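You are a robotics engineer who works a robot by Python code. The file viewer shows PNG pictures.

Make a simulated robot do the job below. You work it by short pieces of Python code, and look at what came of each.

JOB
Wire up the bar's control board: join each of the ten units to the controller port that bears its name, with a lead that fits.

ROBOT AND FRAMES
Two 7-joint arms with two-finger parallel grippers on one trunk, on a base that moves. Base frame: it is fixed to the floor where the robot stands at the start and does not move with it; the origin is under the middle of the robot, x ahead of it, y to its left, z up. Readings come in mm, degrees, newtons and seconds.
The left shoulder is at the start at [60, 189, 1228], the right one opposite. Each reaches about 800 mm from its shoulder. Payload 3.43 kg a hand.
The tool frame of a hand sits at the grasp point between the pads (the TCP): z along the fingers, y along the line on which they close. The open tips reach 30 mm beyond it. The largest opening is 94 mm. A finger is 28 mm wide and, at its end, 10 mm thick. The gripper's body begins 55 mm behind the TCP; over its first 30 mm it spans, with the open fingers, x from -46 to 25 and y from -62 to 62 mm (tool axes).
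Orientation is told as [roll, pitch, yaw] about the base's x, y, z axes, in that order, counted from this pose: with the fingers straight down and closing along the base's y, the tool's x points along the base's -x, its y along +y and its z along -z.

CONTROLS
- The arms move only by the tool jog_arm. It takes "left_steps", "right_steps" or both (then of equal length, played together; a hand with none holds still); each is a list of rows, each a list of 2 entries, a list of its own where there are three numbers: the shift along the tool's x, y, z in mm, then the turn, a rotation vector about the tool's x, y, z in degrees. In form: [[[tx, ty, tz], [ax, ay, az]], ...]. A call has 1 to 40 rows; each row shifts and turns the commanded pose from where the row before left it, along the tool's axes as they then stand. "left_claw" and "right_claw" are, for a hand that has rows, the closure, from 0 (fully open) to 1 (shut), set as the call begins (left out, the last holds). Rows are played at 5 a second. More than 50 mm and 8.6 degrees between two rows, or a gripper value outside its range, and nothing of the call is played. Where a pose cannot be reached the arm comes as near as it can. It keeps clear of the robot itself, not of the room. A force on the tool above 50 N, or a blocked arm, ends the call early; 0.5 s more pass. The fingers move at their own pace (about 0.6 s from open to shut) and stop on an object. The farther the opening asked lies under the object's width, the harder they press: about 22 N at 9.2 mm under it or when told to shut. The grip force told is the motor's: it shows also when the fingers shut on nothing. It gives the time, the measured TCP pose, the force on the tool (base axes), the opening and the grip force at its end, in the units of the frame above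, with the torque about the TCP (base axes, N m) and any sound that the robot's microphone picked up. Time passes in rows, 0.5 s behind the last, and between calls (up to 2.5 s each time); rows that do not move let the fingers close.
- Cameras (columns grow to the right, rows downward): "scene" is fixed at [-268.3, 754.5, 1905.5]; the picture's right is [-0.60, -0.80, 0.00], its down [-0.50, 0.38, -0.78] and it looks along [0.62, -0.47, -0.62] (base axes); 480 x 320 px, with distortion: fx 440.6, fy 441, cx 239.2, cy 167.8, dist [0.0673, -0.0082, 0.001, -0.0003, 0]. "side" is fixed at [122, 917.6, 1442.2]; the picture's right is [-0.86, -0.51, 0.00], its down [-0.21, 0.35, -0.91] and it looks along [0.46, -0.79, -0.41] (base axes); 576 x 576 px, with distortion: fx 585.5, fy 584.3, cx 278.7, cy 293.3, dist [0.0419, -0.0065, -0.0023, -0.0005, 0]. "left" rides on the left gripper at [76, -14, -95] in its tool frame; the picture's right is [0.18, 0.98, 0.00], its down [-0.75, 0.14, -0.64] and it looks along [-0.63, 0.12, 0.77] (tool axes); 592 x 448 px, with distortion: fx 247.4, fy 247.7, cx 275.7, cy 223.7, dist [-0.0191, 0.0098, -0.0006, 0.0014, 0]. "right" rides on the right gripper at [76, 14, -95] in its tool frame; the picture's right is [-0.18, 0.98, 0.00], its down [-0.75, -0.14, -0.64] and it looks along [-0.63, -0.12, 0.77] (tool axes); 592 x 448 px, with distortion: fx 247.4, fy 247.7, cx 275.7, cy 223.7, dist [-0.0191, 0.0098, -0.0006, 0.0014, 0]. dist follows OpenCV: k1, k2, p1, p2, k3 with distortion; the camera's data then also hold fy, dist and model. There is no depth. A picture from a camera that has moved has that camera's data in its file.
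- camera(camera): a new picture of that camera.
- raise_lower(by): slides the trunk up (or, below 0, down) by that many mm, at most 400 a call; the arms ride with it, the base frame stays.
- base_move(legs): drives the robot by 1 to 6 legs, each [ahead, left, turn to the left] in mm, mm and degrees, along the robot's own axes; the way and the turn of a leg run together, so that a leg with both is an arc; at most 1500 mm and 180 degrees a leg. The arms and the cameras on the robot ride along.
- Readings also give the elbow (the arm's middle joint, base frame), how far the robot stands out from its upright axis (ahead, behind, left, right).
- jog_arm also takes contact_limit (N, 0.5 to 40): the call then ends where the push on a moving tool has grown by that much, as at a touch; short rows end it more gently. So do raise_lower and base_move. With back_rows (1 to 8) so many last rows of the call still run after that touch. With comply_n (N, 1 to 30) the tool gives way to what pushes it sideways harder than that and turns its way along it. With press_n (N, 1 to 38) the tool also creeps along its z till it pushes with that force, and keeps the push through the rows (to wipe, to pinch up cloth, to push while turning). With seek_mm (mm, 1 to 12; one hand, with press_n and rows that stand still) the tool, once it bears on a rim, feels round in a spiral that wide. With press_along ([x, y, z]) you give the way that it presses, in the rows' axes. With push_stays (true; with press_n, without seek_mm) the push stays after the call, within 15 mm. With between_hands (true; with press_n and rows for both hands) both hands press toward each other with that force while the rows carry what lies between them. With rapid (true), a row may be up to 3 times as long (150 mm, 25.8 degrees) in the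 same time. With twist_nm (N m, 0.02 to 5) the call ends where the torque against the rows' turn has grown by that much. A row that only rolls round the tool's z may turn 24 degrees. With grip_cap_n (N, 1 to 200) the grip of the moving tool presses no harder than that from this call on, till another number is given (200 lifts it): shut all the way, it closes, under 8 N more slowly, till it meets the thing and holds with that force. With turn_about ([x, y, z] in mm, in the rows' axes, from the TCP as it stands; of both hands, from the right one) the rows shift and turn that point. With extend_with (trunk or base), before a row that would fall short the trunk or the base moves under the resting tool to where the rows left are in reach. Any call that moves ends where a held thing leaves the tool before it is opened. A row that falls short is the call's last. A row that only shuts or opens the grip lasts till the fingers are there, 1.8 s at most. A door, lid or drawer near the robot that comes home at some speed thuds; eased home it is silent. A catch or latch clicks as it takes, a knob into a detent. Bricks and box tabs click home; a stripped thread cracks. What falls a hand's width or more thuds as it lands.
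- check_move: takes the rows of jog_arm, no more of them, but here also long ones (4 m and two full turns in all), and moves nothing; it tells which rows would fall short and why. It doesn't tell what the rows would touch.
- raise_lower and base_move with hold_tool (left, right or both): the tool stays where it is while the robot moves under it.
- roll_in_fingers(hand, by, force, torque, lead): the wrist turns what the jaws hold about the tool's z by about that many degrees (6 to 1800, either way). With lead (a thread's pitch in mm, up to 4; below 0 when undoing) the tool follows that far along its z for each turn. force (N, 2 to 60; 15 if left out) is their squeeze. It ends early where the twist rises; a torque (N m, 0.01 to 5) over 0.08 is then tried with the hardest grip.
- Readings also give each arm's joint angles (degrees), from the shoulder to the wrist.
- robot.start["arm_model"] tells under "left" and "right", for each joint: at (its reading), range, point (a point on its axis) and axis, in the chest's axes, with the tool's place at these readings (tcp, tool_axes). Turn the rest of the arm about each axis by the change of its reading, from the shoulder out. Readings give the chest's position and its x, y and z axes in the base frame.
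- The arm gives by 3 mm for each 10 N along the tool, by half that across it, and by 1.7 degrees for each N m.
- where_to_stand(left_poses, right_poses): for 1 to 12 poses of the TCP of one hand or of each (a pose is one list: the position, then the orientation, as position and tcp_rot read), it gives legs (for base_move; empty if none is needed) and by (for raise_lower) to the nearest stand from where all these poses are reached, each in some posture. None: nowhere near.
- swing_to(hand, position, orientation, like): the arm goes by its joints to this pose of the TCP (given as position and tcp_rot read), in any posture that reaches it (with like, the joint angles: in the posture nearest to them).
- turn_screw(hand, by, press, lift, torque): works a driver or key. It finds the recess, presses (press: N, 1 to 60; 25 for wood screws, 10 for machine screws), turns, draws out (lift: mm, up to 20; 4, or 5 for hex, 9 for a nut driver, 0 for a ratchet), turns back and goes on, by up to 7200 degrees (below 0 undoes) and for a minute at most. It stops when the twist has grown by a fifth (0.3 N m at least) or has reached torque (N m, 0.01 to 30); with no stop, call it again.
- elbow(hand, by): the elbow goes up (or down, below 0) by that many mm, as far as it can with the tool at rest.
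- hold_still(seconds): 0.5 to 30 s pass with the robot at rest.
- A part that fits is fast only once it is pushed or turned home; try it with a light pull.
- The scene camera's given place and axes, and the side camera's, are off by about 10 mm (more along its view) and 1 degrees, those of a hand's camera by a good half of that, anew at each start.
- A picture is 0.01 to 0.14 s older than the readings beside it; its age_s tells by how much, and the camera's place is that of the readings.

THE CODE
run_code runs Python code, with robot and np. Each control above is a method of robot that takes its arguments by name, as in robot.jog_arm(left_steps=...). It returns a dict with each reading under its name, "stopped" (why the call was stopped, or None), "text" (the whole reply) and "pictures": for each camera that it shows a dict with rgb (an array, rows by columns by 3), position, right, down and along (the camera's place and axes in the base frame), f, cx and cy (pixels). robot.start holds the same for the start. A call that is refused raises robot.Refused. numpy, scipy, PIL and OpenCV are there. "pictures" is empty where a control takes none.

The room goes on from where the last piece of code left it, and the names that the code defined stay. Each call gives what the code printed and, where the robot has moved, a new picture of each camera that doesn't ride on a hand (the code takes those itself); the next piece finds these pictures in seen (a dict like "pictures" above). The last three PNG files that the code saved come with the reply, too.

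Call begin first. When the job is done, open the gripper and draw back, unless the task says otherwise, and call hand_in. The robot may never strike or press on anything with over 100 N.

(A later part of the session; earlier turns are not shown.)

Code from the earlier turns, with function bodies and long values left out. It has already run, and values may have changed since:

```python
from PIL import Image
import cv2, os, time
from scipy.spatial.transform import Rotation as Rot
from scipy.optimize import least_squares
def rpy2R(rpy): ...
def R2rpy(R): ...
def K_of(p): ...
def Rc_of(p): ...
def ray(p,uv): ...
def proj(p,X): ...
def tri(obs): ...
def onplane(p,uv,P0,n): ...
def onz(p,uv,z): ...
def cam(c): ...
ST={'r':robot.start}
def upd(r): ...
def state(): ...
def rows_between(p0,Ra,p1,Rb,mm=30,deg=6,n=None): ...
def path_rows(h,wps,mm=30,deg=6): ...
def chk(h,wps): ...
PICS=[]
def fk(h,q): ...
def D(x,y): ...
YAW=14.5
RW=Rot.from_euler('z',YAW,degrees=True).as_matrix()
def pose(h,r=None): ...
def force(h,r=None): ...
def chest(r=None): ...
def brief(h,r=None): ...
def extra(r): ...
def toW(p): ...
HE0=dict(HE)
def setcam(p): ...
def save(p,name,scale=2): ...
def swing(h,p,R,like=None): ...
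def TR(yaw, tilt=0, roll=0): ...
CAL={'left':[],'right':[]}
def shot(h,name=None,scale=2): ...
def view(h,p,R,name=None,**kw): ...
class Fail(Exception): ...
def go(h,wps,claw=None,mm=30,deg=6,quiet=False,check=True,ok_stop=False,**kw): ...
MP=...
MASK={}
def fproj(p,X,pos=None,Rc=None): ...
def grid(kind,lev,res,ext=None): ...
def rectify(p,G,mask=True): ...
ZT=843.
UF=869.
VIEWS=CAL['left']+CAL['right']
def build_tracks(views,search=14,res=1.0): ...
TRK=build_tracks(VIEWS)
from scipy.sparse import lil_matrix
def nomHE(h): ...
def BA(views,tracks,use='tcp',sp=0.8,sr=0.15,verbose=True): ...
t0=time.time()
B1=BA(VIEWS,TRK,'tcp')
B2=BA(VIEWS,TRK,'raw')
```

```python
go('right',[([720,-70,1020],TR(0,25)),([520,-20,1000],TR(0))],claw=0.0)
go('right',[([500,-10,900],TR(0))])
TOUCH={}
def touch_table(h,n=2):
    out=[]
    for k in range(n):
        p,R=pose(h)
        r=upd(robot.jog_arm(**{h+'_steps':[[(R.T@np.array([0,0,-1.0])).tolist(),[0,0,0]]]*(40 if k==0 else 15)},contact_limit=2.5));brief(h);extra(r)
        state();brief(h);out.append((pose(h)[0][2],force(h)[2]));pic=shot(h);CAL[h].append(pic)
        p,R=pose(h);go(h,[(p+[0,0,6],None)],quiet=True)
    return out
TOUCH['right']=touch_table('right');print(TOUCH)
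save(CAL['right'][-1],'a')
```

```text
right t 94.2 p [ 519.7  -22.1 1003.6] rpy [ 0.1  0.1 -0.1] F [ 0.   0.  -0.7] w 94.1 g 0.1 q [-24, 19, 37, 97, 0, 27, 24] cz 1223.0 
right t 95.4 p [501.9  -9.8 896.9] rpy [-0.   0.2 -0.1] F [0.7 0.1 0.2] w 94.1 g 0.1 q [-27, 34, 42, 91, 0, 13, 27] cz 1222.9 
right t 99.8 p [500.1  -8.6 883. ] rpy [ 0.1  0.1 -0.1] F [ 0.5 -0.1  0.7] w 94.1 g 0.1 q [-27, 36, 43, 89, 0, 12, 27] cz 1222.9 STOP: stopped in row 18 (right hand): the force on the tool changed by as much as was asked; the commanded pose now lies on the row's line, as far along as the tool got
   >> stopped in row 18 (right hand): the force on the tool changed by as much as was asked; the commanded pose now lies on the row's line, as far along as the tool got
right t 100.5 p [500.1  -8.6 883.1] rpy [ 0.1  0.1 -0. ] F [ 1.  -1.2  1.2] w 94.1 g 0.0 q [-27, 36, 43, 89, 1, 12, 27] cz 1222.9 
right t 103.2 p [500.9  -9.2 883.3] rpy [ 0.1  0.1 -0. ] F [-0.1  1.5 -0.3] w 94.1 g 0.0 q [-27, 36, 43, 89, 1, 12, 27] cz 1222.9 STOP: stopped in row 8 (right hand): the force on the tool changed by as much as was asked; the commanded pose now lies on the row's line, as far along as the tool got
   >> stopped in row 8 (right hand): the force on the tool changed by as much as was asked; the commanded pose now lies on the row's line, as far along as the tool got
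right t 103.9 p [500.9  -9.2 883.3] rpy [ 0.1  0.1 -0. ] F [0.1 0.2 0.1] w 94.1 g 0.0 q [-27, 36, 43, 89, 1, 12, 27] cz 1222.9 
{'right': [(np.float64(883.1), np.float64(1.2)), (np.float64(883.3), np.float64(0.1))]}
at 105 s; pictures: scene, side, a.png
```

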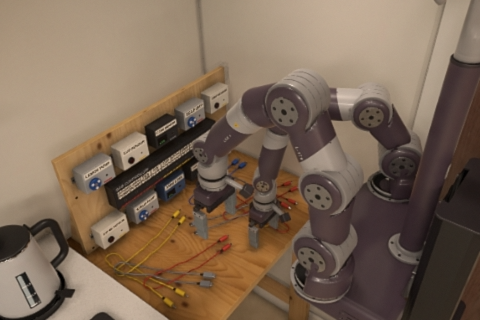

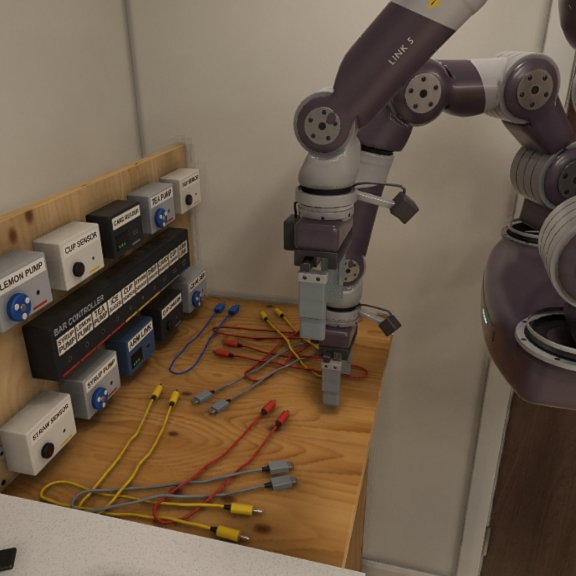

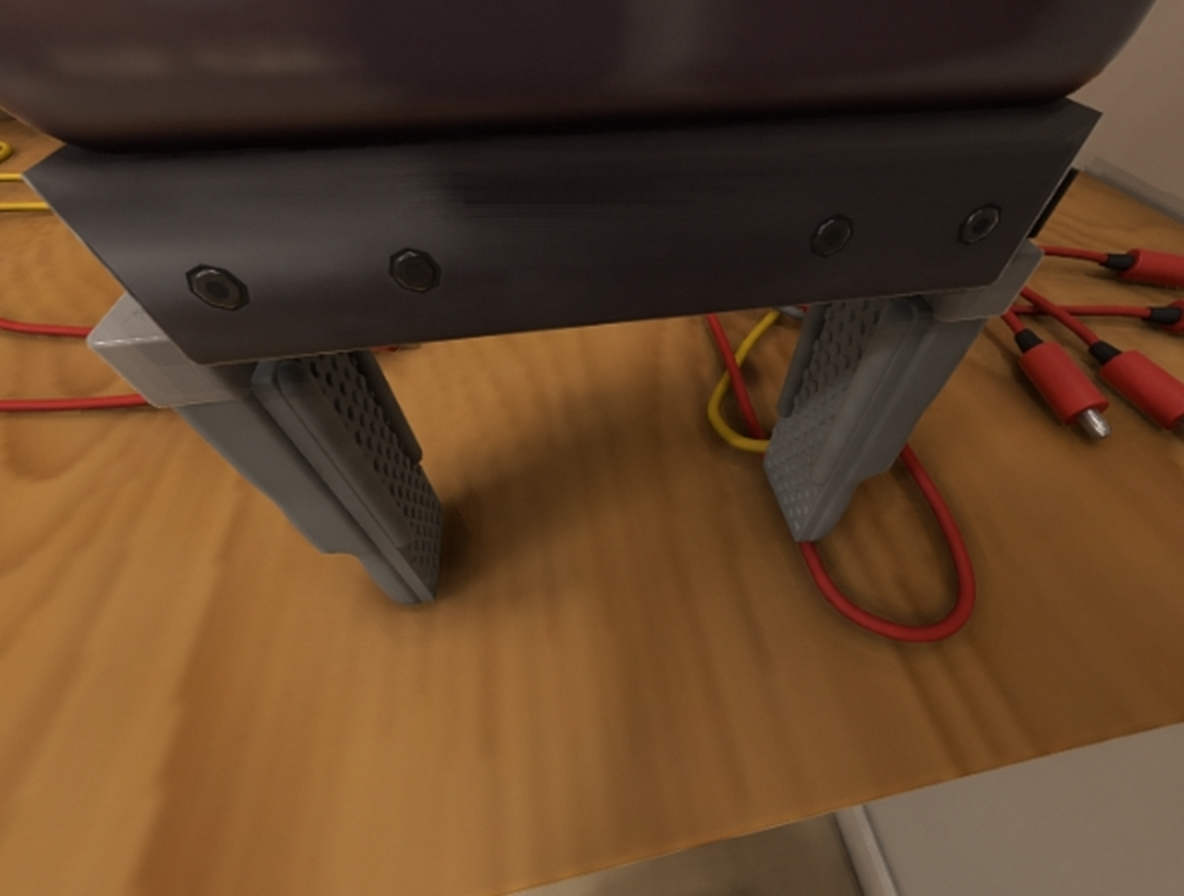

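```python
CAL['right']=CAL['right'][:-2]
go('right',[([500,-10,920],TR(0))],quiet=True)
go('right',[([500,10,920],TR(0)),([500,10,895],None)],claw=1.0,mm=8)
FT={}
def touch_table(h,n=2):
    out=[]
    for k in range(n):
        p,R=pose(h)
        r=upd(robot.jog_arm(**{h+'_steps':[[(R.T@np.array([0,0,-1.0])).tolist(),[0,0,0]]]*(25 if k==0 else 12)},contact_limit=3))
        brief(h);state();out.append((pose(h)[0][2],force(h)[2]));FT[h]=shot(h)
        p,R=pose(h);go(h,[(p+[0,0,6],None)],quiet=True)
    return out
TOUCH['right']=touch_table('right',3);save(FT['right'],'a')
go('right',[([500,10,1000],None),([470,-170,1120],None)])
go('left',[([500,150,1000],TR(0)),([500,150,895],None)],claw=1.0)
TOUCH['left']=touch_table('left',3);save(FT['left'],'b');print(TOUCH)
go('left',[([500,150,1000],None)])
```

```text
right t 107.1 p [501.    9.3 894.3] rpy [-0.4  0.   0. ] F [-0.1 -0.2 -0.7] w 0.0 g 17.1 q [-30, 36, 41, 89, -2, 14, 32] cz 1222.5 
right t 110.8 p [502.   10.4 879.1] rpy [-0.4  0.  -0.1] F [ 0.9  0.3 -0.7] w 0.0 g 16.9 q [-30, 38, 42, 87, -2, 13, 32] cz 1222.5 STOP: stopped in row 16 (right hand): the force on the tool changed by as much as was asked; the commanded pose now lies on the row's line, as far along as the tool got
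right t 114.2 p [500.6   9.  880.6] rpy [-0.4  0.  -0.1] F [ 0.4 -0.  -1.1] w 0.0 g 16.8 q [-30, 38, 42, 87, -2, 13, 32] cz 1222.5 STOP: stopped in row 9 (right hand): the force on the tool changed by as much as was asked; the commanded pose now lies on the row's line, as far along as the tool got
right t 117.6 p [500.8   8.4 881. ] rpy [-0.4  0.  -0.1] F [-0.1 -0.2  0. ] w 0.0 g 16.7 q [-30, 38, 42, 87, -2, 13, 32] cz 1222.5 STOP: stopped in row 9 (right hand): the force on the tool changed by as much as was asked; the commanded pose now lies on the row's line, as far along as the tool got
right t 121.6 p [ 473.2 -169.4 1118.3] rpy [-0.   0.1  0. ] F [ 0.2  0.6 -0.3] w 0.0 g 16.7 q [0, -6, 30, 116, 0, 39, 0] cz 1221.8 
left t 124.0 p [501.4 149.  897.9] rpy [-0.1  0.4 -0.1] F [-1.1  0.2 -0.7] w 0.0 g 17.3 q [-11, 37, 34, 104, 2, 5, 9] cz 1222.0 
left t 128.0 p [499.1 149.3 879.8] rpy [-0.1  0.3 -0.1] F [1. 0. 0.] w 0.0 g 18.0 q [-11, 39, 35, 102, 4, 3, 7] cz 1222.0 STOP: stopped in row 18 (left hand): the force on the tool changed by as much as was asked; the commanded pose now lies on the row's line, as far along as the tool got
left t 131.2 p [499.9 150.4 880.4] rpy [-0.2  0.2 -0.1] F [ 0.1 -0.7 -0.8] w 0.0 g 17.1 q [-11, 39, 35, 102, 4, 3, 7] cz 1222.0 STOP: stopped in row 8 (left hand): the force on the tool changed by as much as was asked; the commanded pose now lies on the row's line, as far along as the tool got
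left t 134.7 p [500.2 149.7 879.7] rpy [-0.2  0.2 -0.1] F [0.1 0.2 0.3] w 0.0 g 17.4 q [-11, 39, 35, 102, 3, 3, 7] cz 1222.0 STOP: stopped in row 9 (left hand): the force on the tool changed by as much as was asked; the commanded pose now lies on the row's line, as far along as the tool got
{'right': [(np.float64(879.1), np.float64(-0.3)), (np.float64(880.6), np.float64(0.5)), (np.float64(881.0), np.float64(0.9))], 'left': [(np.float64(879.9), np.float64(0.4)), (np.float64(880.6), np.float64(-0.4)), (np.float64(879.7), np.float64(-0.2))]}
left t 137.1 p [497.  152.8 998.9] rpy [-0.2  0.1  0. ] F [-0.5 -0.4  0.3] w 0.0 g 17.2 q [-11, 20, 28, 114, 1, 18, 10] cz 1222.1
at 137 s; pictures: scene, side, a.png, b.png
```

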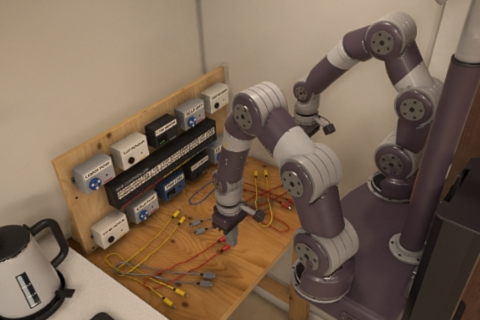

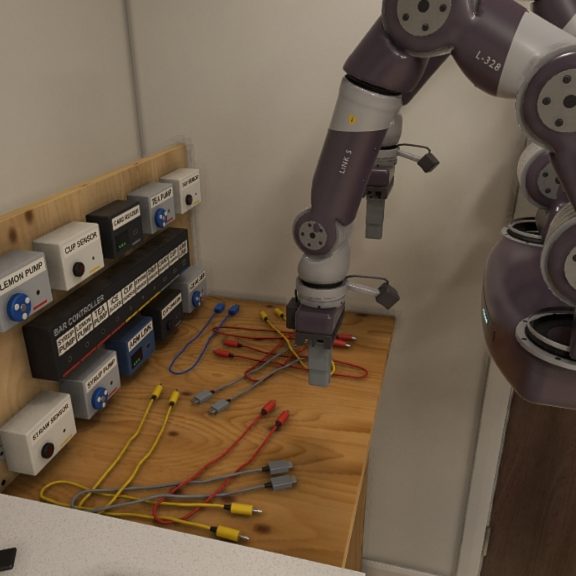

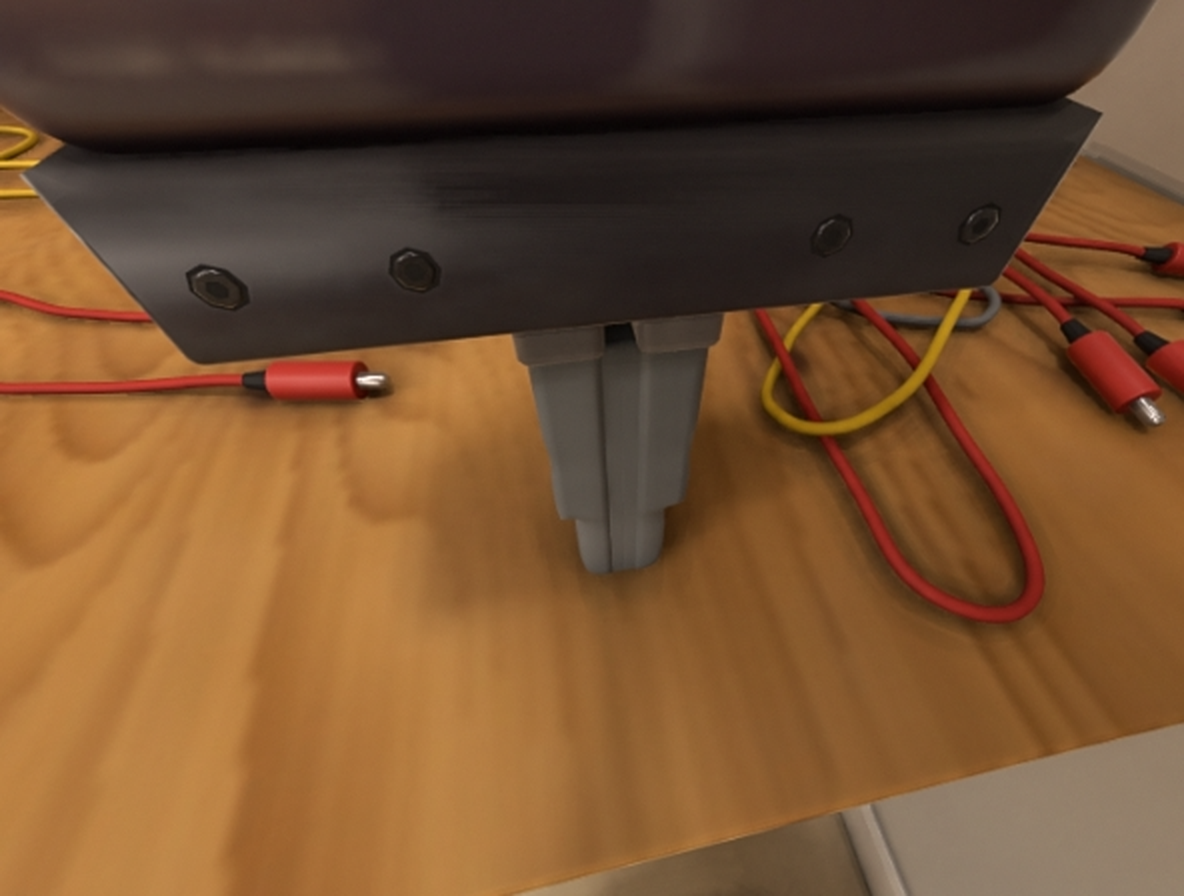

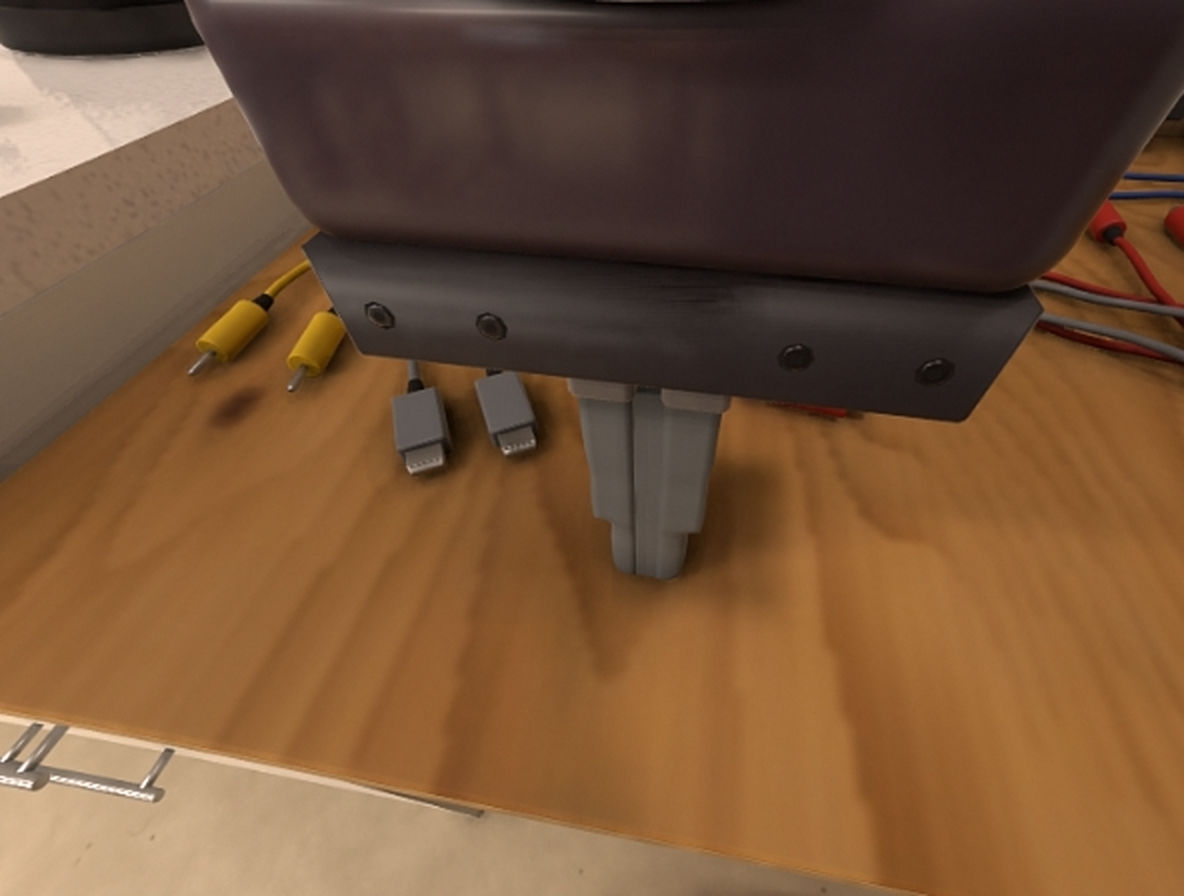

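```python
def reyaw(dy):
    global YAW,RW
    Q=Rot.from_euler('z',dy,degrees=True).as_matrix().T
    YAW+=dy;RW=Rot.from_euler('z',YAW,degrees=True).as_matrix()
    for p in PICS:
        if 'chest' not in p: continue
        p['tp']=Q@p['tp'];p['tR']=Q@p['tR'];p['chest']=(Q@p['chest'][0],Q@p['chest'][1])
        if 'raw' in p: p['raw']=(Q@p['raw'][0],Q@p['raw'][1])
        setcam(p)
reyaw(0.97)
# better nominal mount from the mean of the raw camera data
for h in HE0:
    Ms=[p['tR'].T@p['raw'][1] for p in PICS if p.get('name')==h and 'raw' in p and 'chest' in p]
    HE0[h]=(nomHE(h),Rot.from_matrix(np.array(Ms)).mean().as_matrix())
def fuse(p):
    if 'raw' in p and 'tp0' not in p:
        p['tp0'],p['tR0']=p['tp'],p['tR']
        R2=p['raw'][1]@HE0[p['name']][1].T;R=Rot.from_matrix(np.array([R2,p['tR']])).mean().as_matrix()
        p['tp']=(p['tp']+p['raw'][0]-R@nomHE(p['name']))/2;p['tR']=R
    return p
HE={'left':B1['he'][0],'right':B1['he'][1]}
for p in VIEWS+list(FT.values()): setcam(fuse(p))
ZT=850.1;UF=858.
TRK=build_tracks(VIEWS,search=6)
import inspect
def BA2(views,tracks,sp=0.55,sr=0.08):
    nv=len(views);npt=len(tracks)
    vi=np.array([o[0] for t in tracks for o in t[2]]);pi=np.array([k for k,t in enumerate(tracks) for o in t[2]]);uv=np.array([o[1] for t in tracks for o in t[2]])
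    hi=np.array([0 if p['name']=='left' else 1 for p in views])
    TP=np.array([p['tp'] for p in views]);TRm=np.array([p['tR'] for p in views])
    kind=np.array([0 if t[0]=='table' else 1 for t in tracks]);H0=dict(HE)
    x0=np.r_[H0['left'][0],0,0,0,H0['right'][0],0,0,0,ZT,UF,0,np.zeros(6*nv),np.array([t[1] for t in tracks]).ravel()]
    def un(x):
        he=[(x[6*i:6*i+3],Rot.from_rotvec(np.radians(x[6*i+3:6*i+6])).as_matrix()@H0[h][1]) for i,h in enumerate(('left','right'))]
        d=x[15:15+6*nv].reshape(nv,6);X=x[15+6*nv:].reshape(-1,3)
        Rt=Rot.from_rotvec(np.radians(d[:,3:])).as_matrix()@TRm;pt=TP+d[:,:3]
        pos=pt+np.einsum('nij,nj->ni',Rt,np.array([he[i][0] for i in hi]));Rc=Rt@np.array([he[i][1] for i in hi])
        return he,d,X,pos,Rc
    def f0(x):
        he,d,X,pos,Rc=un(x)
        Xc=np.einsum('ni,nij->nj',X[pi]-pos[vi],Rc[vi])
        r=(fproj(views[0],Xc,np.zeros(3),np.eye(3))-uv)/0.25
        pl=np.where(kind==0,X[:,2]-x[12],X[:,0]-x[13]-np.radians(x[14])*X[:,1])/0.4
        return np.r_[r.ravel(),pl,(d/np.array([sp]*3+[sr]*3)).ravel(),(x[12]-850.1)/0.2]
    n=len(f0(x0));S=lil_matrix((n,len(x0)),dtype=int)
    for k in range(len(vi)):
        for a in(2*k,2*k+1):
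            S[a,6*hi[vi[k]]:6*hi[vi[k]]+6]=1;S[a,15+6*vi[k]:21+6*vi[k]]=1;S[a,15+6*nv+3*pi[k]:18+6*nv+3*pi[k]]=1
    o=2*len(vi)
    for k in range(npt): S[o+k,12:15]=1;S[o+k,15+6*nv+3*k:18+6*nv+3*k]=1
    o+=npt
    for k in range(6*nv): S[o+k,15+k]=1
    S[n-1,12]=1
    from scipy.optimize._numdiff import approx_derivative,group_columns
    from scipy.sparse.linalg import spsolve
    from scipy.sparse import diags
    S=S.tocsr();grp=group_columns(S);x=x0.copy()
    for it in range(25):
        r=f0(x);w=np.ones(n);w[:o]=1/(1+(r[:o]/(8 if it<3 else 2))**2)
        J=approx_derivative(f0,x,sparsity=(S,grp),abs_step=1e-3);H=(J.T@diags(w)@J).tocsc()
        dx=-spsolve(H,J.T@(w*r));x+=dx
        if it>5 and np.abs(dx[:15]).max()<0.003: break
    he,d,X,pos,Rc=un(x)
    print('it',it,'med',np.median(np.abs(f0(x)[:2*len(vi)]))*0.25,'\n he',x[:12],'planes',x[12:15],'\n pose corr rms',np.sqrt((d**2).mean(0)))
    return dict(x=x,he=he,d=d,X=X,pos=pos,Rc=Rc)
B=BA2(VIEWS,TRK)
HE={'left':B['he'][0],'right':B['he'][1]};UF=B['x'][13]
def setpose(p,pos,Rc):
    p['position']=pos;p['right'],p['down'],p['along']=Rc[:,0],Rc[:,1],Rc[:,2]
    t,Rh=HE[p['name']];p['tR']=Rc@Rh.T;p['tp']=pos-p['tR']@t
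for k,p in enumerate(VIEWS): setpose(p,B['pos'][k],B['Rc'][k])
Xb=B['X'][[t[0]=='board' for t in TRK]];A=np.c_[np.ones(len(Xb)),Xb[:,1],Xb[:,2]-1000];print('board fit',np.linalg.lstsq(A,Xb[:,0],rcond=None)[0]*[1,57.3,57.3])
for lo,hi in((860,935),(960,1045),(1080,1160)):
    s=(Xb[:,2]>lo)&(Xb[:,2]<hi);print(lo,s.sum(),np.median(Xb[s,0]))
def mosaic(views,kind,lev,res,ext=None,pw=6):
    G=grid(kind,lev,res,ext);acc=np.zeros(G.shape);W=np.zeros(G.shape[:2])
    for p in views:
        im,m,uv=rectify(p,G)
        gy,gx=np.gradient(uv[...,0]);hy,hx=np.gradient(uv[...,1])
        a=gx*gx+hx*hx;b=gx*gy+hx*hy;c=gy*gy+hy*hy;smin=np.sqrt(np.maximum((a+c)/2-np.sqrt(((a-c)/2)**2+b*b),0))/res
        m=cv2.erode(m.astype(np.uint8),np.ones((5,5),np.uint8))
        w=m*np.minimum(smin,3)**pw;acc+=im*w[...,None];W+=w
    return (acc/np.maximum(W,1e-20)[...,None]).astype(np.uint8),G
def gridlines(im,G,step=50):
    im=np.ascontiguousarray(im);ax=0 if G[0,0,0]!=G[1,0,0] else 2
    a=G[:,0,ax];b=G[0,:,1]
    for v in np.arange(np.ceil(b.min()/step)*step,b.max(),step):
        x=int(np.argmin(abs(b-v)));im[::6,x]=255;cv2.putText(im,'%d'%v,(x+2,12),0,0.4,(255,255,255),1)
    for v in np.arange(np.ceil(a.min()/step)*step,a.max(),step):
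        y=int(np.argmin(abs(a-v)));im[y,::6]=255;cv2.putText(im,'%d'%v,(2,y-2),0,0.4,(255,255,255),1)
    return im
im,G=mosaic(VIEWS,'table',854,0.55,(400,920,-370,390),pw=12);Image.fromarray(gridlines(im,G)).save('a.png')
BIM,BG=mosaic(VIEWS,'board',UF,0.5,(845,1185,-340,350));Image.fromarray(gridlines(BIM.copy(),BG)).save('b.png')
```

```text
it 7 med 0.09828839969635084 
 he [  79.02   -9.83 -108.24   -0.01    0.05    0.     70.87    9.01  -90.98   -0.03   -0.04   -0.02] planes [850.05 857.32  -0.12] 
 pose corr rms [0.29 0.4  0.48 0.04 0.05 0.04]
board fit [856.86  -0.07   0.41]
860 31 857.1805557939748
960 74 857.3662721594542
1080 12 856.6923797000491
at 137 s; pictures: a.png, b.png
```

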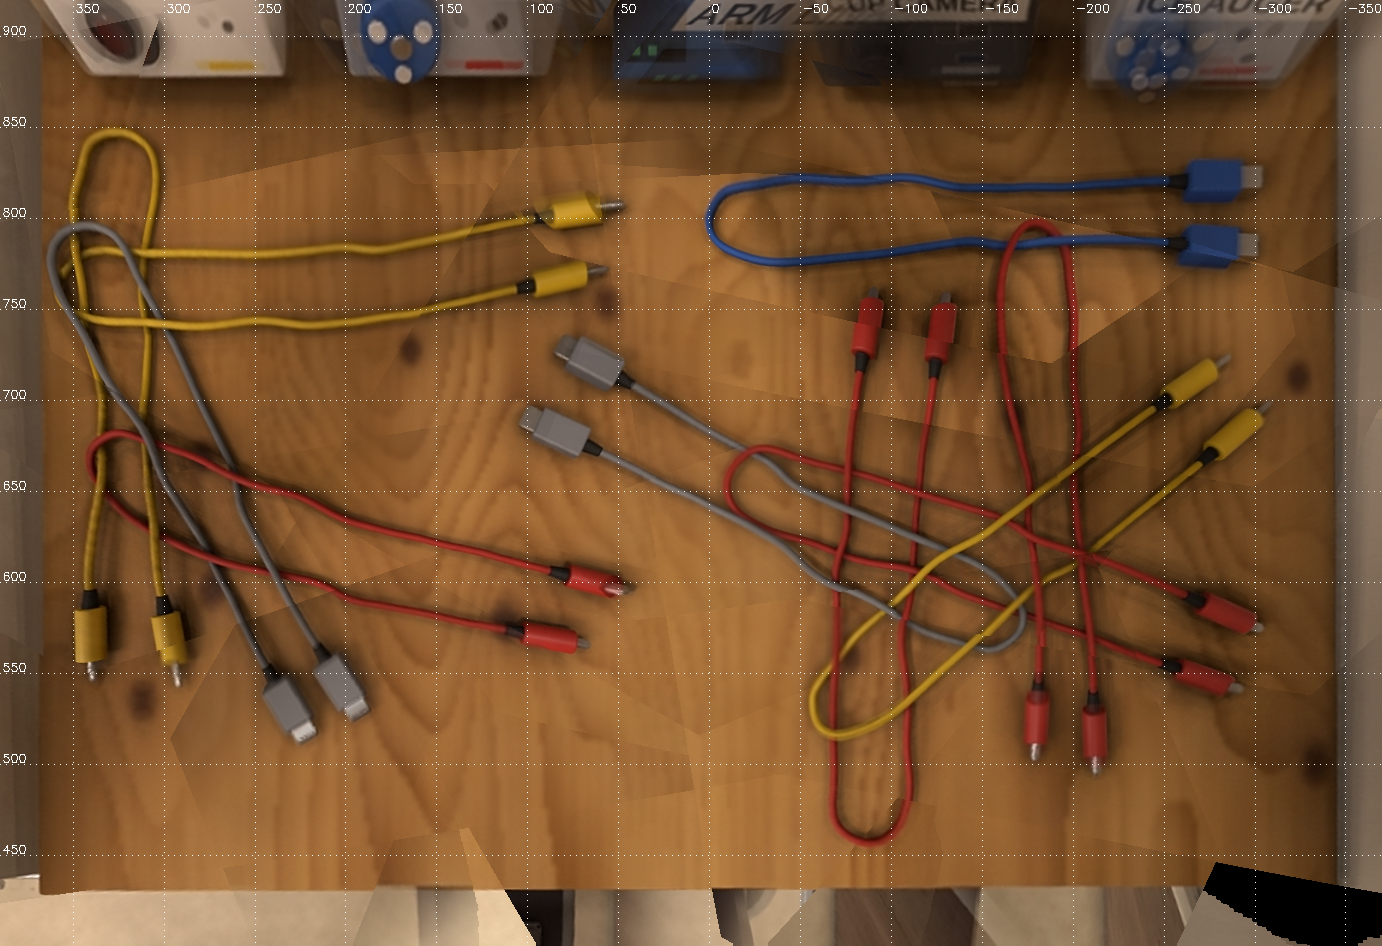

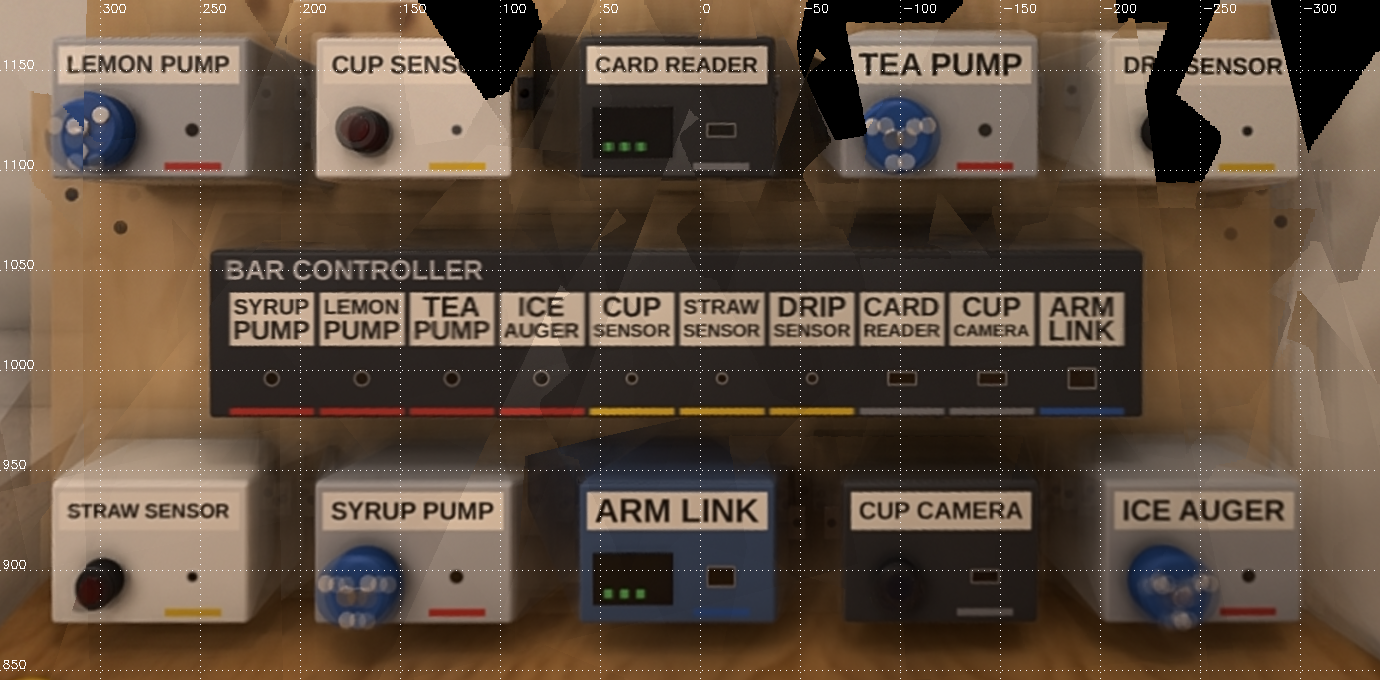

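```python
from scipy.ndimage import map_coordinates
from scipy.spatial import ConvexHull
# refine socket centres in the board mosaic
SK={}
g=cv2.cvtColor(BIM,cv2.COLOR_RGB2GRAY).astype(np.float32)
init={**{'c%d'%i:(214.25-45.03*i,995.7) for i in range(10)},**{'b%d'%i:(253.75-132*i,896.6) for i in range(5)},**{'t%d'%i:(253.75-132*i,1120) for i in range(5)}}
for k,(v,z) in init.items():
    x=(350-v)*2;y=(1185-z)*2;W=18 if k in('c7','c8','c9','b2','b3','t2') else 11
    yy,xx=np.mgrid[-13:14,-W:W+1]
    f=lambda c:(map_coordinates(g,[c[1]+yy,c[0]+xx],order=1)-map_coordinates(g,[c[1]-yy,c[0]-xx],order=1)).ravel()
    c=least_squares(f,[x+.01,y+.01],diff_step=1e-4,loss='soft_l1',f_scale=5).x
    SK[k]=np.array([UF,350-c[0]/2,1185-c[1]/2]);print(k,SK[k])
DIM={'R':[30,14,14],'Y':[30,13,13],'G':[28,18,9],'B':[28,17,13]}
TIP={'R':9.5,'Y':14,'G':12,'B':12}
def plugness(p,t):
    key='pl'+t
    if key not in p:
        a=p['rgb'].astype(np.float32)+6;r,g,b=a[...,0],a[...,1],a[...,2]
        if t=='R': s=(0.42-g/r)/0.12
        if t=='Y': s=((g-b)/r-0.48)/0.12
        if t=='G': s=(b/r-0.62)/0.25
        if t=='B': s=((b-r)/(b+r)+0.02)/0.4
        p[key]=s.clip(-1,1)
    return p[key]
def PR(yaw,pitch=0,roll=0): return Rot.from_euler('ZYX',[yaw,-pitch,roll],degrees=True).as_matrix()
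def body_pts(t,dim=None):
    L,w,h=dim if dim is not None else DIM[t]
    if t in'RY':
        a=np.linspace(0,2*np.pi,32,endpoint=False);c=np.c_[np.cos(a),np.sin(a)]*w/2
    else:
        e=0.7;c=np.array([[sx*(w/2-ex),sy*(h/2-ey)] for sx in(1,-1) for sy in(1,-1) for ex,ey in((e,0),(0,e))])
    return np.r_[np.c_[np.full(len(c),L/2),c],np.c_[np.full(len(c),-L/2),c]]
def outline(p,t,c,R,dim=None,step=1.5):
    P=body_pts(t,dim);uv=fproj(p,c+P@R.T)
    if not np.isfinite(uv).all(): return None
    hv=ConvexHull(uv).vertices;pts=[];ns=[]
    for a,b in zip(hv,np.roll(hv,-1)):
        d=uv[b]-uv[a];l=np.linalg.norm(d);n=max(1,int(round(l/step)))
        if l<0.5 and (a%2): continue
        for s in (np.arange(n)+.5)/n: pts.append((a,b,s));ns.append([d[1]/l,-d[0]/l])
    return np.array(pts),np.array(ns)
def edges(p,t,c,R,dim,rng,mask=True):
    o=outline(p,t,c,R,dim)
    if o is None: return None
    pts,ns=o;P=body_pts(t,dim);a=pts[:,0].astype(int);b=pts[:,1].astype(int);s=pts[:,2:3]
    uv=fproj(p,c+(P[a]*(1-s)+P[b]*s)@R.T);ds=np.arange(-rng-1.5,rng+1.51,0.25)
    Q=uv[:,None]+ns[:,None]*ds[None,:,None]
    S=map_coordinates(plugness(p,t),[Q[...,1],Q[...,0]],order=1,cval=np.nan)
    ok=np.isfinite(S).all(1)
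    if mask and p['name'] in MASK: ok&=(map_coordinates(p.get('mask',MASK[p['name']]),[Q[...,1],Q[...,0]],order=0)>0).all(1)
    keep=[];tg=[]
    for i in np.where(ok)[0]:
        z=np.where((S[i,6:-7]>0)&(S[i,7:-6]<=0))[0]+6
        z=[j for j in z if S[i,j-6]>0.35 and S[i,j+7]<-0.35]
        if not z: continue
        j=min(z,key=lambda j:abs(ds[j]));d=ds[j]+0.25*S[i,j]/(S[i,j]-S[i,j+1]);keep.append(i);tg.append(uv[i]+ns[i]*d)
    if len(keep)<8: return None
    return a[keep],b[keep],s[keep],ns[keep],np.array(tg),len(keep)/len(pts)
def fitplug(views,t,c,yaw,pitch=0,roll=0,free='xyzYP',dim=None,rngs=(6,3,2,1.5),mask=True,prior=None):
    x=np.r_[c,yaw,pitch,roll,dim if dim is not None else DIM[t],0].astype(float);idx=['xyzYPRLWHe'.index(k) for k in free];x00=x.copy()
    for rng in rngs:
        E=[(p,edges(p,t,x[:3],PR(*x[3:6]),x[6:9],rng,mask)) for p in views];E=[(p,e) for p,e in E if e is not None and e[5]>0.25]
        if not E: return None
        def f(y):
            z=x.copy();z[idx]=y;P=body_pts(t,z[6:9])@PR(*z[3:6]).T+z[:3]
            r=[((fproj(p,P[e[0]]*(1-e[2])+P[e[1]]*e[2])-e[4])*e[3]).sum(1)+z[9] for p,e in E]
            return np.concatenate(r+[(y-x00[idx])*(0.02 if prior is None else np.array(prior))])
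        s=least_squares(f,x[idx],loss='soft_l1' if rng>2 else 'cauchy',f_scale=0.5);x[idx]=s.x
    return dict(t=t,c=x[:3],yaw=x[3],pitch=x[4],roll=x[5],dim=x[6:9],e=x[9],rms=float(np.sqrt(np.mean(s.fun**2))),n=[(p['id'],round(e[5],2)) for p,e in E])
PL0={'YA1':(572,340,180),'YA2':(568,297,188),'YB1':(803,73,-82),'YB2':(767,82,-78),'GA1':(533,231,-150),'GA2':(545,203,-150),'RA1':(601,62,-103),'RA2':(570,87,-100),'GB1':(720,63,62),'GB2':(683,82,70),'RB1':(740,-87,-8),'RB2':(737,-127,-8),'RC1':(525,-179,178),'RC2':(517,-212,181),'RD1':(583,-284,-115),'RD2':(547,-272,-110),'YC1':(711,-265,-55),'YC2':(684,-290,-50),'BL1':(821,-277,-88),'BL2':(785,-275,-90)}
PL={}
for k,(u,v,y) in PL0.items():
    t=k[0];r=fitplug(VIEWS,t,[u,v,850+DIM[t][2]/2],y,free='xyzYPLW'+('H' if t in'GB' else '')+'e')
    PL[k]=r;print(k,r['c'],'%.1f %.1f'%(r['yaw'],r['pitch']),r['dim'],'%.2f rms %.2f'%(r['e'],r['rms']),len(r['n']))
```

```text
c0 [857.32 214.36 995.94]
c1 [857.32 169.35 995.96]
c2 [857.32 124.29 995.95]
c3 [857.32  79.53 996.12]
c4 [857.32  34.31 995.96]
c5 [857.32 -10.77 996.02]
c6 [857.32 -55.83 996.04]
c7 [ 857.32 -100.83  996.07]
c8 [ 857.32 -145.9   995.96]
c9 [ 857.32 -190.85  996.04]
b0 [857.32 254.03 896.81]
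b1 [857.32 121.99 896.79]
b2 [857.32 -10.31 896.91]
b3 [ 857.32 -142.36  897.03]
b4 [ 857.32 -274.07  897.16]
t0 [ 857.32  254.16 1120.21]
t1 [ 857.32  121.85 1120.2 ]
t2 [ 857.32  -10.35 1120.13]
t3 [ 857.32 -142.35 1120.14]
t4 [ 857.32 -273.51 1119.68]

Python died in this piece (out of memory, or a crash in a library). The names are as they were before it; the robot is as its last call left it.
at 137 s; pictures: none, as the robot has not moved
```

```python
from scipy.ndimage import map_coordinates
from scipy.spatial import ConvexHull
SK={}
for i in range(10): SK['c%d'%i]=np.array([UF,214.36-45.03*i,996.0])
for i in range(5):
    SK['b%d'%i]=np.array([UF,[254.03,121.95,-10.3,-142.36,-274.2][i],896.9]);SK['t%d'%i]=np.array([UF,[254.1,121.9,-10.3,-142.35,-274.1][i],1120.15])
DIM={'R':[30,14,14],'Y':[30,13,13],'G':[28,18,9],'B':[28,17,13]}
TIP={'R':9.5,'Y':14,'G':12,'B':12}
def plugness(p,t):
    a=p['rgb'].astype(np.float32)+6;r,g,b=a[...,0],a[...,1],a[...,2]
    if t=='R': s=(0.42-g/r)/0.12
    if t=='Y': s=((g-b)/r-0.48)/0.12
    if t=='G': s=(b/r-0.62)/0.25
    if t=='B': s=((b-r)/(b+r)+0.02)/0.4
    return s.clip(-1,1)
def PR(yaw,pitch=0,roll=0): return Rot.from_euler('ZYX',[yaw,-pitch,roll],degrees=True).as_matrix()
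def body_pts(t,dim=None):
    L,w,h=dim if dim is not None else DIM[t]
    if t in'RY':
        a=np.linspace(0,2*np.pi,32,endpoint=False);c=np.c_[np.cos(a),np.sin(a)]*w/2
    else:
        e=0.7;c=np.array([[sx*(w/2-ex),sy*(h/2-ey)] for sx in(1,-1) for sy in(1,-1) for ex,ey in((e,0),(0,e))])
    return np.r_[np.c_[np.full(len(c),L/2),c],np.c_[np.full(len(c),-L/2),c]]
def outline(p,t,c,R,dim=None,step=1.5):
    P=body_pts(t,dim);uv=fproj(p,c+P@R.T)
    if not np.isfinite(uv).all() or uv.min()<-60 or uv.max()>680: return None
    hv=ConvexHull(uv).vertices;pts=[];ns=[]
    for a,b in zip(hv,np.roll(hv,-1)):
        d=uv[b]-uv[a];l=np.linalg.norm(d);n=max(1,int(round(l/step)))
        if l<1e-3 or (l<0.75 and (a%2)): continue
        for s in (np.arange(n)+.5)/n: pts.append((a,b,s));ns.append([d[1]/l,-d[0]/l])
    if len(pts)<8: return None
    return np.array(pts),np.array(ns)
def edges(p,t,c,R,dim,rng,mask=True,PN=None):
    o=outline(p,t,c,R,dim)
    if o is None: return None
    pts,ns=o;P=body_pts(t,dim);a=pts[:,0].astype(int);b=pts[:,1].astype(int);s=pts[:,2:3]
    uv=fproj(p,c+(P[a]*(1-s)+P[b]*s)@R.T);ds=np.arange(-rng-1.5,rng+1.51,0.25)
    Q=uv[:,None]+ns[:,None]*ds[None,:,None]
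    S=map_coordinates(plugness(p,t) if PN is None else PN,[Q[...,1],Q[...,0]],order=1,cval=np.nan)
    ok=np.isfinite(S).all(1)
    if mask and p['name'] in MASK: ok&=(map_coordinates(p.get('mask',MASK[p['name']]),[Q[...,1],Q[...,0]],order=0)>0).all(1)
    keep=[];tg=[]
    for i in np.where(ok)[0]:
        z=np.where((S[i,6:-7]>0)&(S[i,7:-6]<=0))[0]+6
        z=[j for j in z if S[i,j-6]>0.35 and S[i,j+7]<-0.35]
        if not z: continue
        j=min(z,key=lambda j:abs(ds[j]));d=ds[j]+0.25*S[i,j]/(S[i,j]-S[i,j+1]);keep.append(i);tg.append(uv[i]+ns[i]*d)
    if len(keep)<8: return None
    return a[keep],b[keep],s[keep],ns[keep],np.array(tg),len(keep)/len(pts)
def fitplug(views,t,c,yaw,pitch=0,roll=0,free='xyzYP',dim=None,rngs=(6,3,2,1.5),mask=True,prior=None,e0=0.):
    x=np.r_[c,yaw,pitch,roll,dim if dim is not None else DIM[t],e0].astype(float);idx=['xyzYPRLWHe'.index(k) for k in free];x00=x.copy()
    views=[p for p in views if outline(p,t,x[:3],PR(*x[3:6]),x[6:9]) is not None];PN=[plugness(p,t) for p in views]
    for rng in rngs:
        E=[(p,edges(p,t,x[:3],PR(*x[3:6]),x[6:9],rng,mask,pn)) for p,pn in zip(views,PN)];E=[(p,e) for p,e in E if e is not None and e[5]>0.22]
        if not E: return None
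        RC=[Rc_of(p) for p,e in E]
        def f(y):
            z=x.copy();z[idx]=y;P=body_pts(t,z[6:9])@PR(*z[3:6]).T+z[:3]
            r=[((fproj(p,P[e[0]]*(1-e[2])+P[e[1]]*e[2],None,Rc)-e[4])*e[3]).sum(1)+z[9] for (p,e),Rc in zip(E,RC)]
            return np.nan_to_num(np.concatenate(r+[(y-x00[idx])*(0.02 if prior is None else np.array(prior))]),nan=50)
        s=least_squares(f,x[idx],loss='soft_l1' if rng>2 else 'cauchy',f_scale=0.5,max_nfev=30);x[idx]=s.x
    return dict(t=t,c=x[:3],yaw=x[3],pitch=x[4],roll=x[5],dim=x[6:9],e=x[9],rms=float(np.sqrt(np.mean(s.fun**2))),n=[(p['id'],round(e[5],2)) for p,e in E])
PL0={'YA1':(572,340,180),'YA2':(568,297,188),'YB1':(803,73,-82),'YB2':(767,82,-78),'GA1':(533,231,-150),'GA2':(545,203,-150),'RA1':(601,62,-103),'RA2':(570,87,-100),'GB1':(720,63,62),'GB2':(683,82,70),'RB1':(740,-87,-8),'RB2':(737,-127,-8),'RC1':(525,-179,178),'RC2':(517,-212,181),'RD1':(583,-284,-115),'RD2':(547,-272,-110),'YC1':(711,-265,-55),'YC2':(684,-290,-50),'BL1':(821,-277,-88),'BL2':(785,-275,-90)}
PL={}
for k,(u,v,y) in PL0.items():
    t=k[0];r=fitplug(VIEWS,t,[u,v,850+DIM[t][2]/2],y,free='xyzYPLW'+('H' if t in'GB' else '')+'e')
    PL[k]=r
    if r: print(k,r['c'],'%.1f %.1f'%(r['yaw'],r['pitch']),r['dim'],'%.2f rms %.2f'%(r['e'],r['rms']),len(r['n']))
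```

```text
YA2 [569.5  294.8  856.82] 187.7 -2.4 [25.04 11.13 13.  ] 0.18 rms 0.32 3
YB1 [802.25  73.11 856.2 ] -80.1 -1.5 [25.56 13.22 13.  ] -0.16 rms 0.35 11
YB2 [765.33  83.23 856.39] -76.8 -0.8 [25.79 13.23 13.  ] -0.29 rms 0.35 9
GA1 [533.09 231.7  857.22] -149.7 -0.9 [26.65 15.97  4.08] 0.43 rms 0.06 2
GA2 [545.63 202.95 857.28] -148.7 -4.4 [23.3  11.17  1.76] 2.84 rms 0.21 2
RA1 [600.46  65.24 856.29] -104.1 -0.5 [26.56 12.38 14.  ] -0.13 rms 0.29 7
RA2 [569.97  89.51 855.99] -100.3 0.1 [27.26 12.85 14.  ] -0.32 rms 0.29 6
GB1 [719.38  63.76 855.45] 62.5 1.9 [27.   16.13  9.7 ] 0.11 rms 0.43 9
GB2 [681.4   82.33 856.09] 65.3 1.2 [26.93 16.31  8.03] 0.15 rms 0.46 9
RB1 [738.11 -86.97 856.39] -8.1 -1.8 [26.6  12.95 14.  ] -0.43 rms 0.29 11
RB2 [ 735.33 -126.09  855.86] -6.4 0.4 [26.91 12.87 14.  ] -0.48 rms 0.30 10
RC1 [ 524.96 -179.53  857.68] 176.6 1.0 [25.47 10.77 14.  ] 0.69 rms 0.17 2
RC2 [ 517.81 -211.19  856.88] 181.3 2.4 [26.26 11.5  14.  ] 0.12 rms 0.17 2
RD1 [ 583.08 -281.53  855.76] -113.5 -3.5 [27.41 12.47 14.  ] -0.46 rms 0.24 3
RD2 [ 547.33 -271.08  855.18] -110.7 2.8 [24.76 12.08 14.  ] -0.16 rms 0.31 2
YC1 [ 708.46 -263.66  856.87] -55.1 -5.3 [23.49 11.87 13.  ] -0.13 rms 0.35 5
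YC2 [ 680.11 -285.03  857.36] -50.4 -2.9 [27.74 12.99 13.  ] -0.98 rms 0.34 5
BL1 [ 818.98 -275.42  856.11] -88.4 -1.9 [26.79 16.17 12.14] -0.10 rms 0.30 9
BL2 [ 783.66 -273.34  856.39] -91.1 -4.2 [26.96 16.56 12.35] -0.33 rms 0.29 10
at 137 s; pictures: none, as the robot has not moved
```

```python
DIM={'R':[26,12,12],'Y':[26,12,12],'G':[26,16,10],'B':[26,16,12]}
def shot(h,name=None,scale=2):
    p=toW(robot.camera(camera=h)['pictures'][h]);p['name']=h;p['raw']=(p['position'].copy(),Rc_of(p))
    if h in('left','right'):
        p['tp'],p['tR']=pose(h);p['q']=ST['r'][h+'_joint angles'];p['w']=ST['r'][h+'_width'];p['chest']=chest();setcam(fuse(p))
        if p['w']<90: p['mask']=gmask(h,p['w'])
    PICS.append(p);p['id']=len(PICS)-1
    if name: save(p,name,scale)
    return p
def toolcam(h):
    p=dict(CAL[h][0]);p['tp']=np.zeros(3);p['tR']=np.eye(3);return setcam(p)
TC={h:toolcam(h) for h in('left','right')}
print(onplane(TC['left'],D(495,549),[0,47,0],np.array([0,1.,0])),onplane(TC['left'],D(523,485),[0,47,0],np.array([0,1.,0])),onplane(TC['left'],D(811,600),[0,-47,0],np.array([0,1.,0])),onplane(TC['left'],D(808,512),[0,-47,0],np.array([0,1.,0])))
print(onplane(TC['right'],D(436,598),[0,47,0],np.array([0,1.,0])),onplane(TC['right'],D(442,505),[0,47,0],np.array([0,1.,0])),onplane(TC['right'],D(795,539),[0,-47,0],np.array([0,1.,0])),onplane(TC['right'],D(764,465),[0,-47,0],np.array([0,1.,0])))
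BODYP={'left':[(180,0),(1184,0),(1184,80),(1050,280),(1048,312),(972,425),(355,360),(298,245),(312,225)],'right':[(0,0),(1160,0),(1080,95),(1108,115),(1003,290),(190,370),(18,178),(55,143),(0,105)]}
def gmask(h,w):
    m=np.full((448,592),255,np.uint8);cv2.fillPoly(m,[np.array([D(*q) for q in BODYP[h]]).round().astype(np.int32)],0)
    for s in(1,-1):
        for (z0,z1,t) in((10,30,10),(-55,10,15)):
            P=np.array([[x,s*(w/2+y),z] for x in(-14,14) for y in(0,t) for z in(z0,z1)],float)
            cv2.fillConvexPoly(m,cv2.convexHull(fproj(TC[h],P).round().astype(np.int32)),0)
    return cv2.erode(m,np.ones((2,2),np.uint8))
t0=time.time();ts=ST['r']['t']
go('left',[([640,200,1000],TR(0,15)),([690,190,905],TR(0,35))])
print(touch_table('left',2), 30*np.cos(np.radians(35))+14*np.sin(np.radians(35))+850.1)
save(FT['left'],'a')
print('wall',time.time()-t0,'sim',ST['r']['t']-ts)
```

```text
[13.5  47.   27.91] [-12.59  47.    29.86] [ 15.13 -47.    24.54] [-13.06 -47.    22.87]
[14.87 47.   26.21] [-11.85  47.    25.24] [ 13.62 -47.    27.86] [-11.57 -47.    27.28]
left t 139.6 p [692.3 187.3 906.6] rpy [  0.2 -34.9  -0.1] F [-0.1 -0.2  0.4] w 0.0 g 17.1 q [-2, 21, 93, 30, -42, 3, 44] cz 1215.9 
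left t 144.9 p [693.1 186.2 881.5] rpy [  0.2 -35.1  -0.2] F [-1.4 -1.3  3.1] w 0.0 g 16.8 q [-2, 27, 95, 21, -42, 3, 44] cz 1217.4 
left t 148.1 p [692.5 186.8 883.2] rpy [  0.2 -34.9  -0.1] F [ 0.2 -0.9 -0.1] w 0.0 g 16.9 q [-2, 26, 95, 21, -42, 3, 44] cz 1217.5 STOP: stopped in row 8 (left hand): the force on the tool changed by as much as was asked; the commanded pose now lies on the row's line, as far along as the tool got
[(np.float64(881.5), np.float64(3.6)), (np.float64(882.6), np.float64(0.5))] 882.7046314375845
wall 9.745870590209961 sim 12.099999999999994
at 149 s; pictures: scene, side, a.png
```

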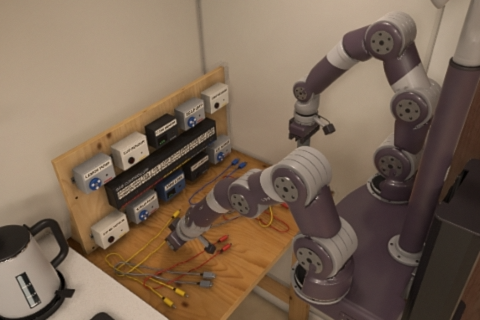

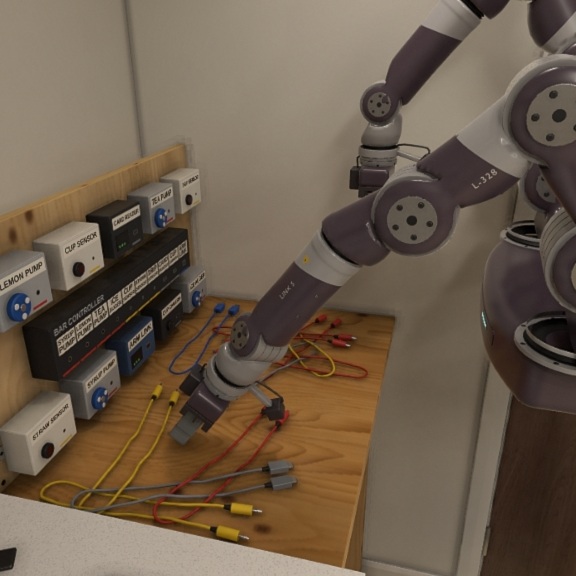

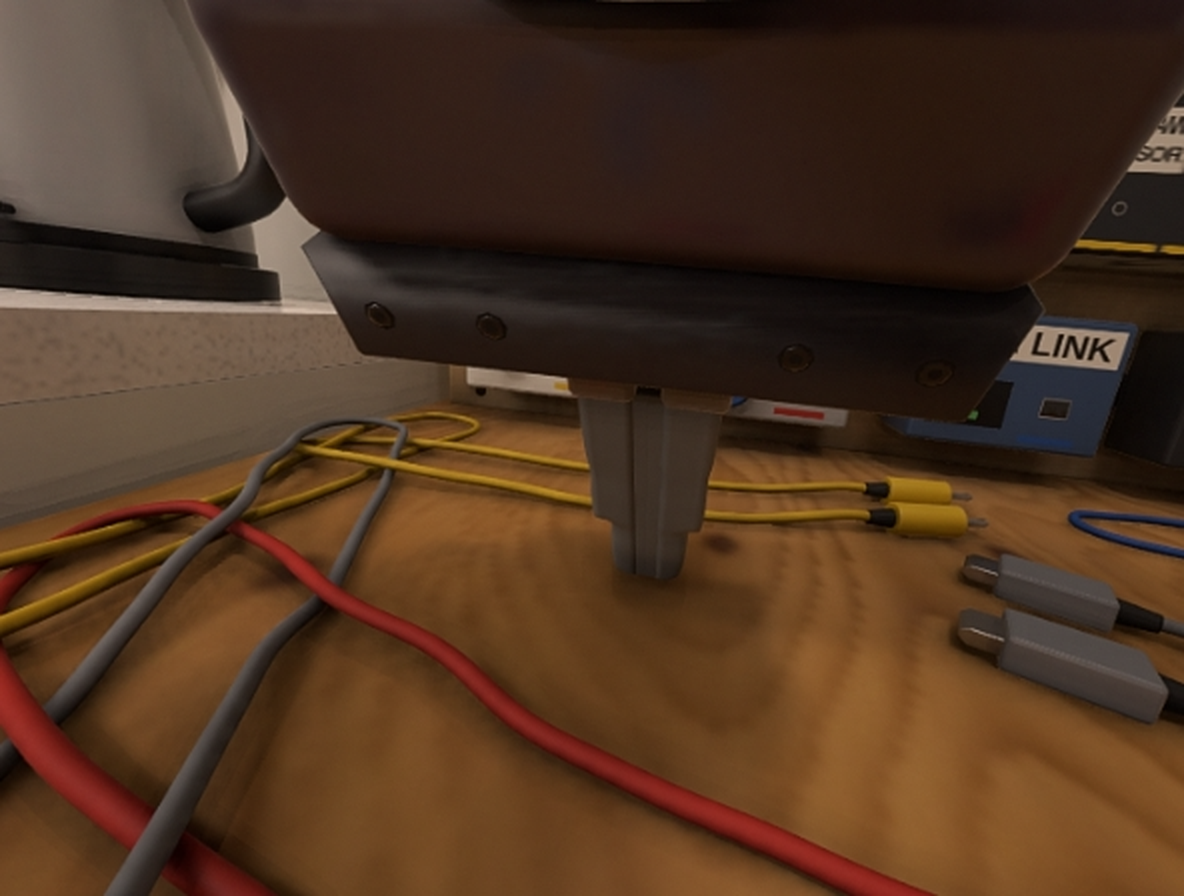

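```python
go('left',[([690,190,1000],TR(0,35))])
r=upd(robot.raise_lower(by=-80,hold_tool='both'));brief('left');brief('right');extra(r)
go('left',[([640,150,1030],TR(0,35))],claw=0.85)
print(chk('right',[([590,-90,1130],TR(80,35))]))
go('right',[([590,-90,1130],TR(80,35))],claw=0)
state();p=shot('right','a')
```

```text
left t 150.5 p [689.7 191.2 998.8] rpy [  0.2 -35.   -0.2] F [0.2 0.1 0.5] w 0.0 g 17.0 q [-2, 8, 74, 61, -36, 2, 38] cz 1217.6 
left t 154.0 p [690.9 190.4 998.2] rpy [  0.3 -35.   -0.2] F [-0.1  0.3  0. ] w 0.0 g 17.6 q [-2, 10, 51, 82, -34, 3, 36] cz 1157.3 
right t 154.0 p [ 470.5 -176.5 1119.3] rpy [-0.1  0.1 -1. ] F [ 0.5 -0.1  0.2] w 0.0 g 16.2 q [0, -14, 30, 110, 0, 54, 0] cz 1157.3 
   >> right hand out of reach, approached as far as the arm can: row 1
left t 155.1 p [ 637.1  150.1 1029. ] rpy [  0.3 -35.1  -0.2] F [0.3 0.3 0.8] w 14.3 g 0.0 q [-9, -11, 67, 82, -38, 10, 45] cz 1157.2 
every row is in reach
Traceback (most recent call last):
  File "code24", line 6, in <module>
    go('right',[([590,-90,1130],TR(80,35))],claw=0)
    ~~^^^^^^^^^^^^^^^^^^^^^^^^^^^^^^^^^^^^^^^^^^^^^
  File "code14", line 7, in go
    if 'every row is in reach' not in t: raise Fail('check: '+t)
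                                         ^^^^^^^^^^^^^^^^^^^^^^^
Fail: check: right hand would fall short: row 15 (row 15: joint 6 at its end (1 is at the shoulder); short by 4.0 mm and 2.0 degrees; another posture of the arm reaches the last pose; with extend_with the robot looks for a place from which the rows are in reach)
at 155 s; pictures: scene, side
```

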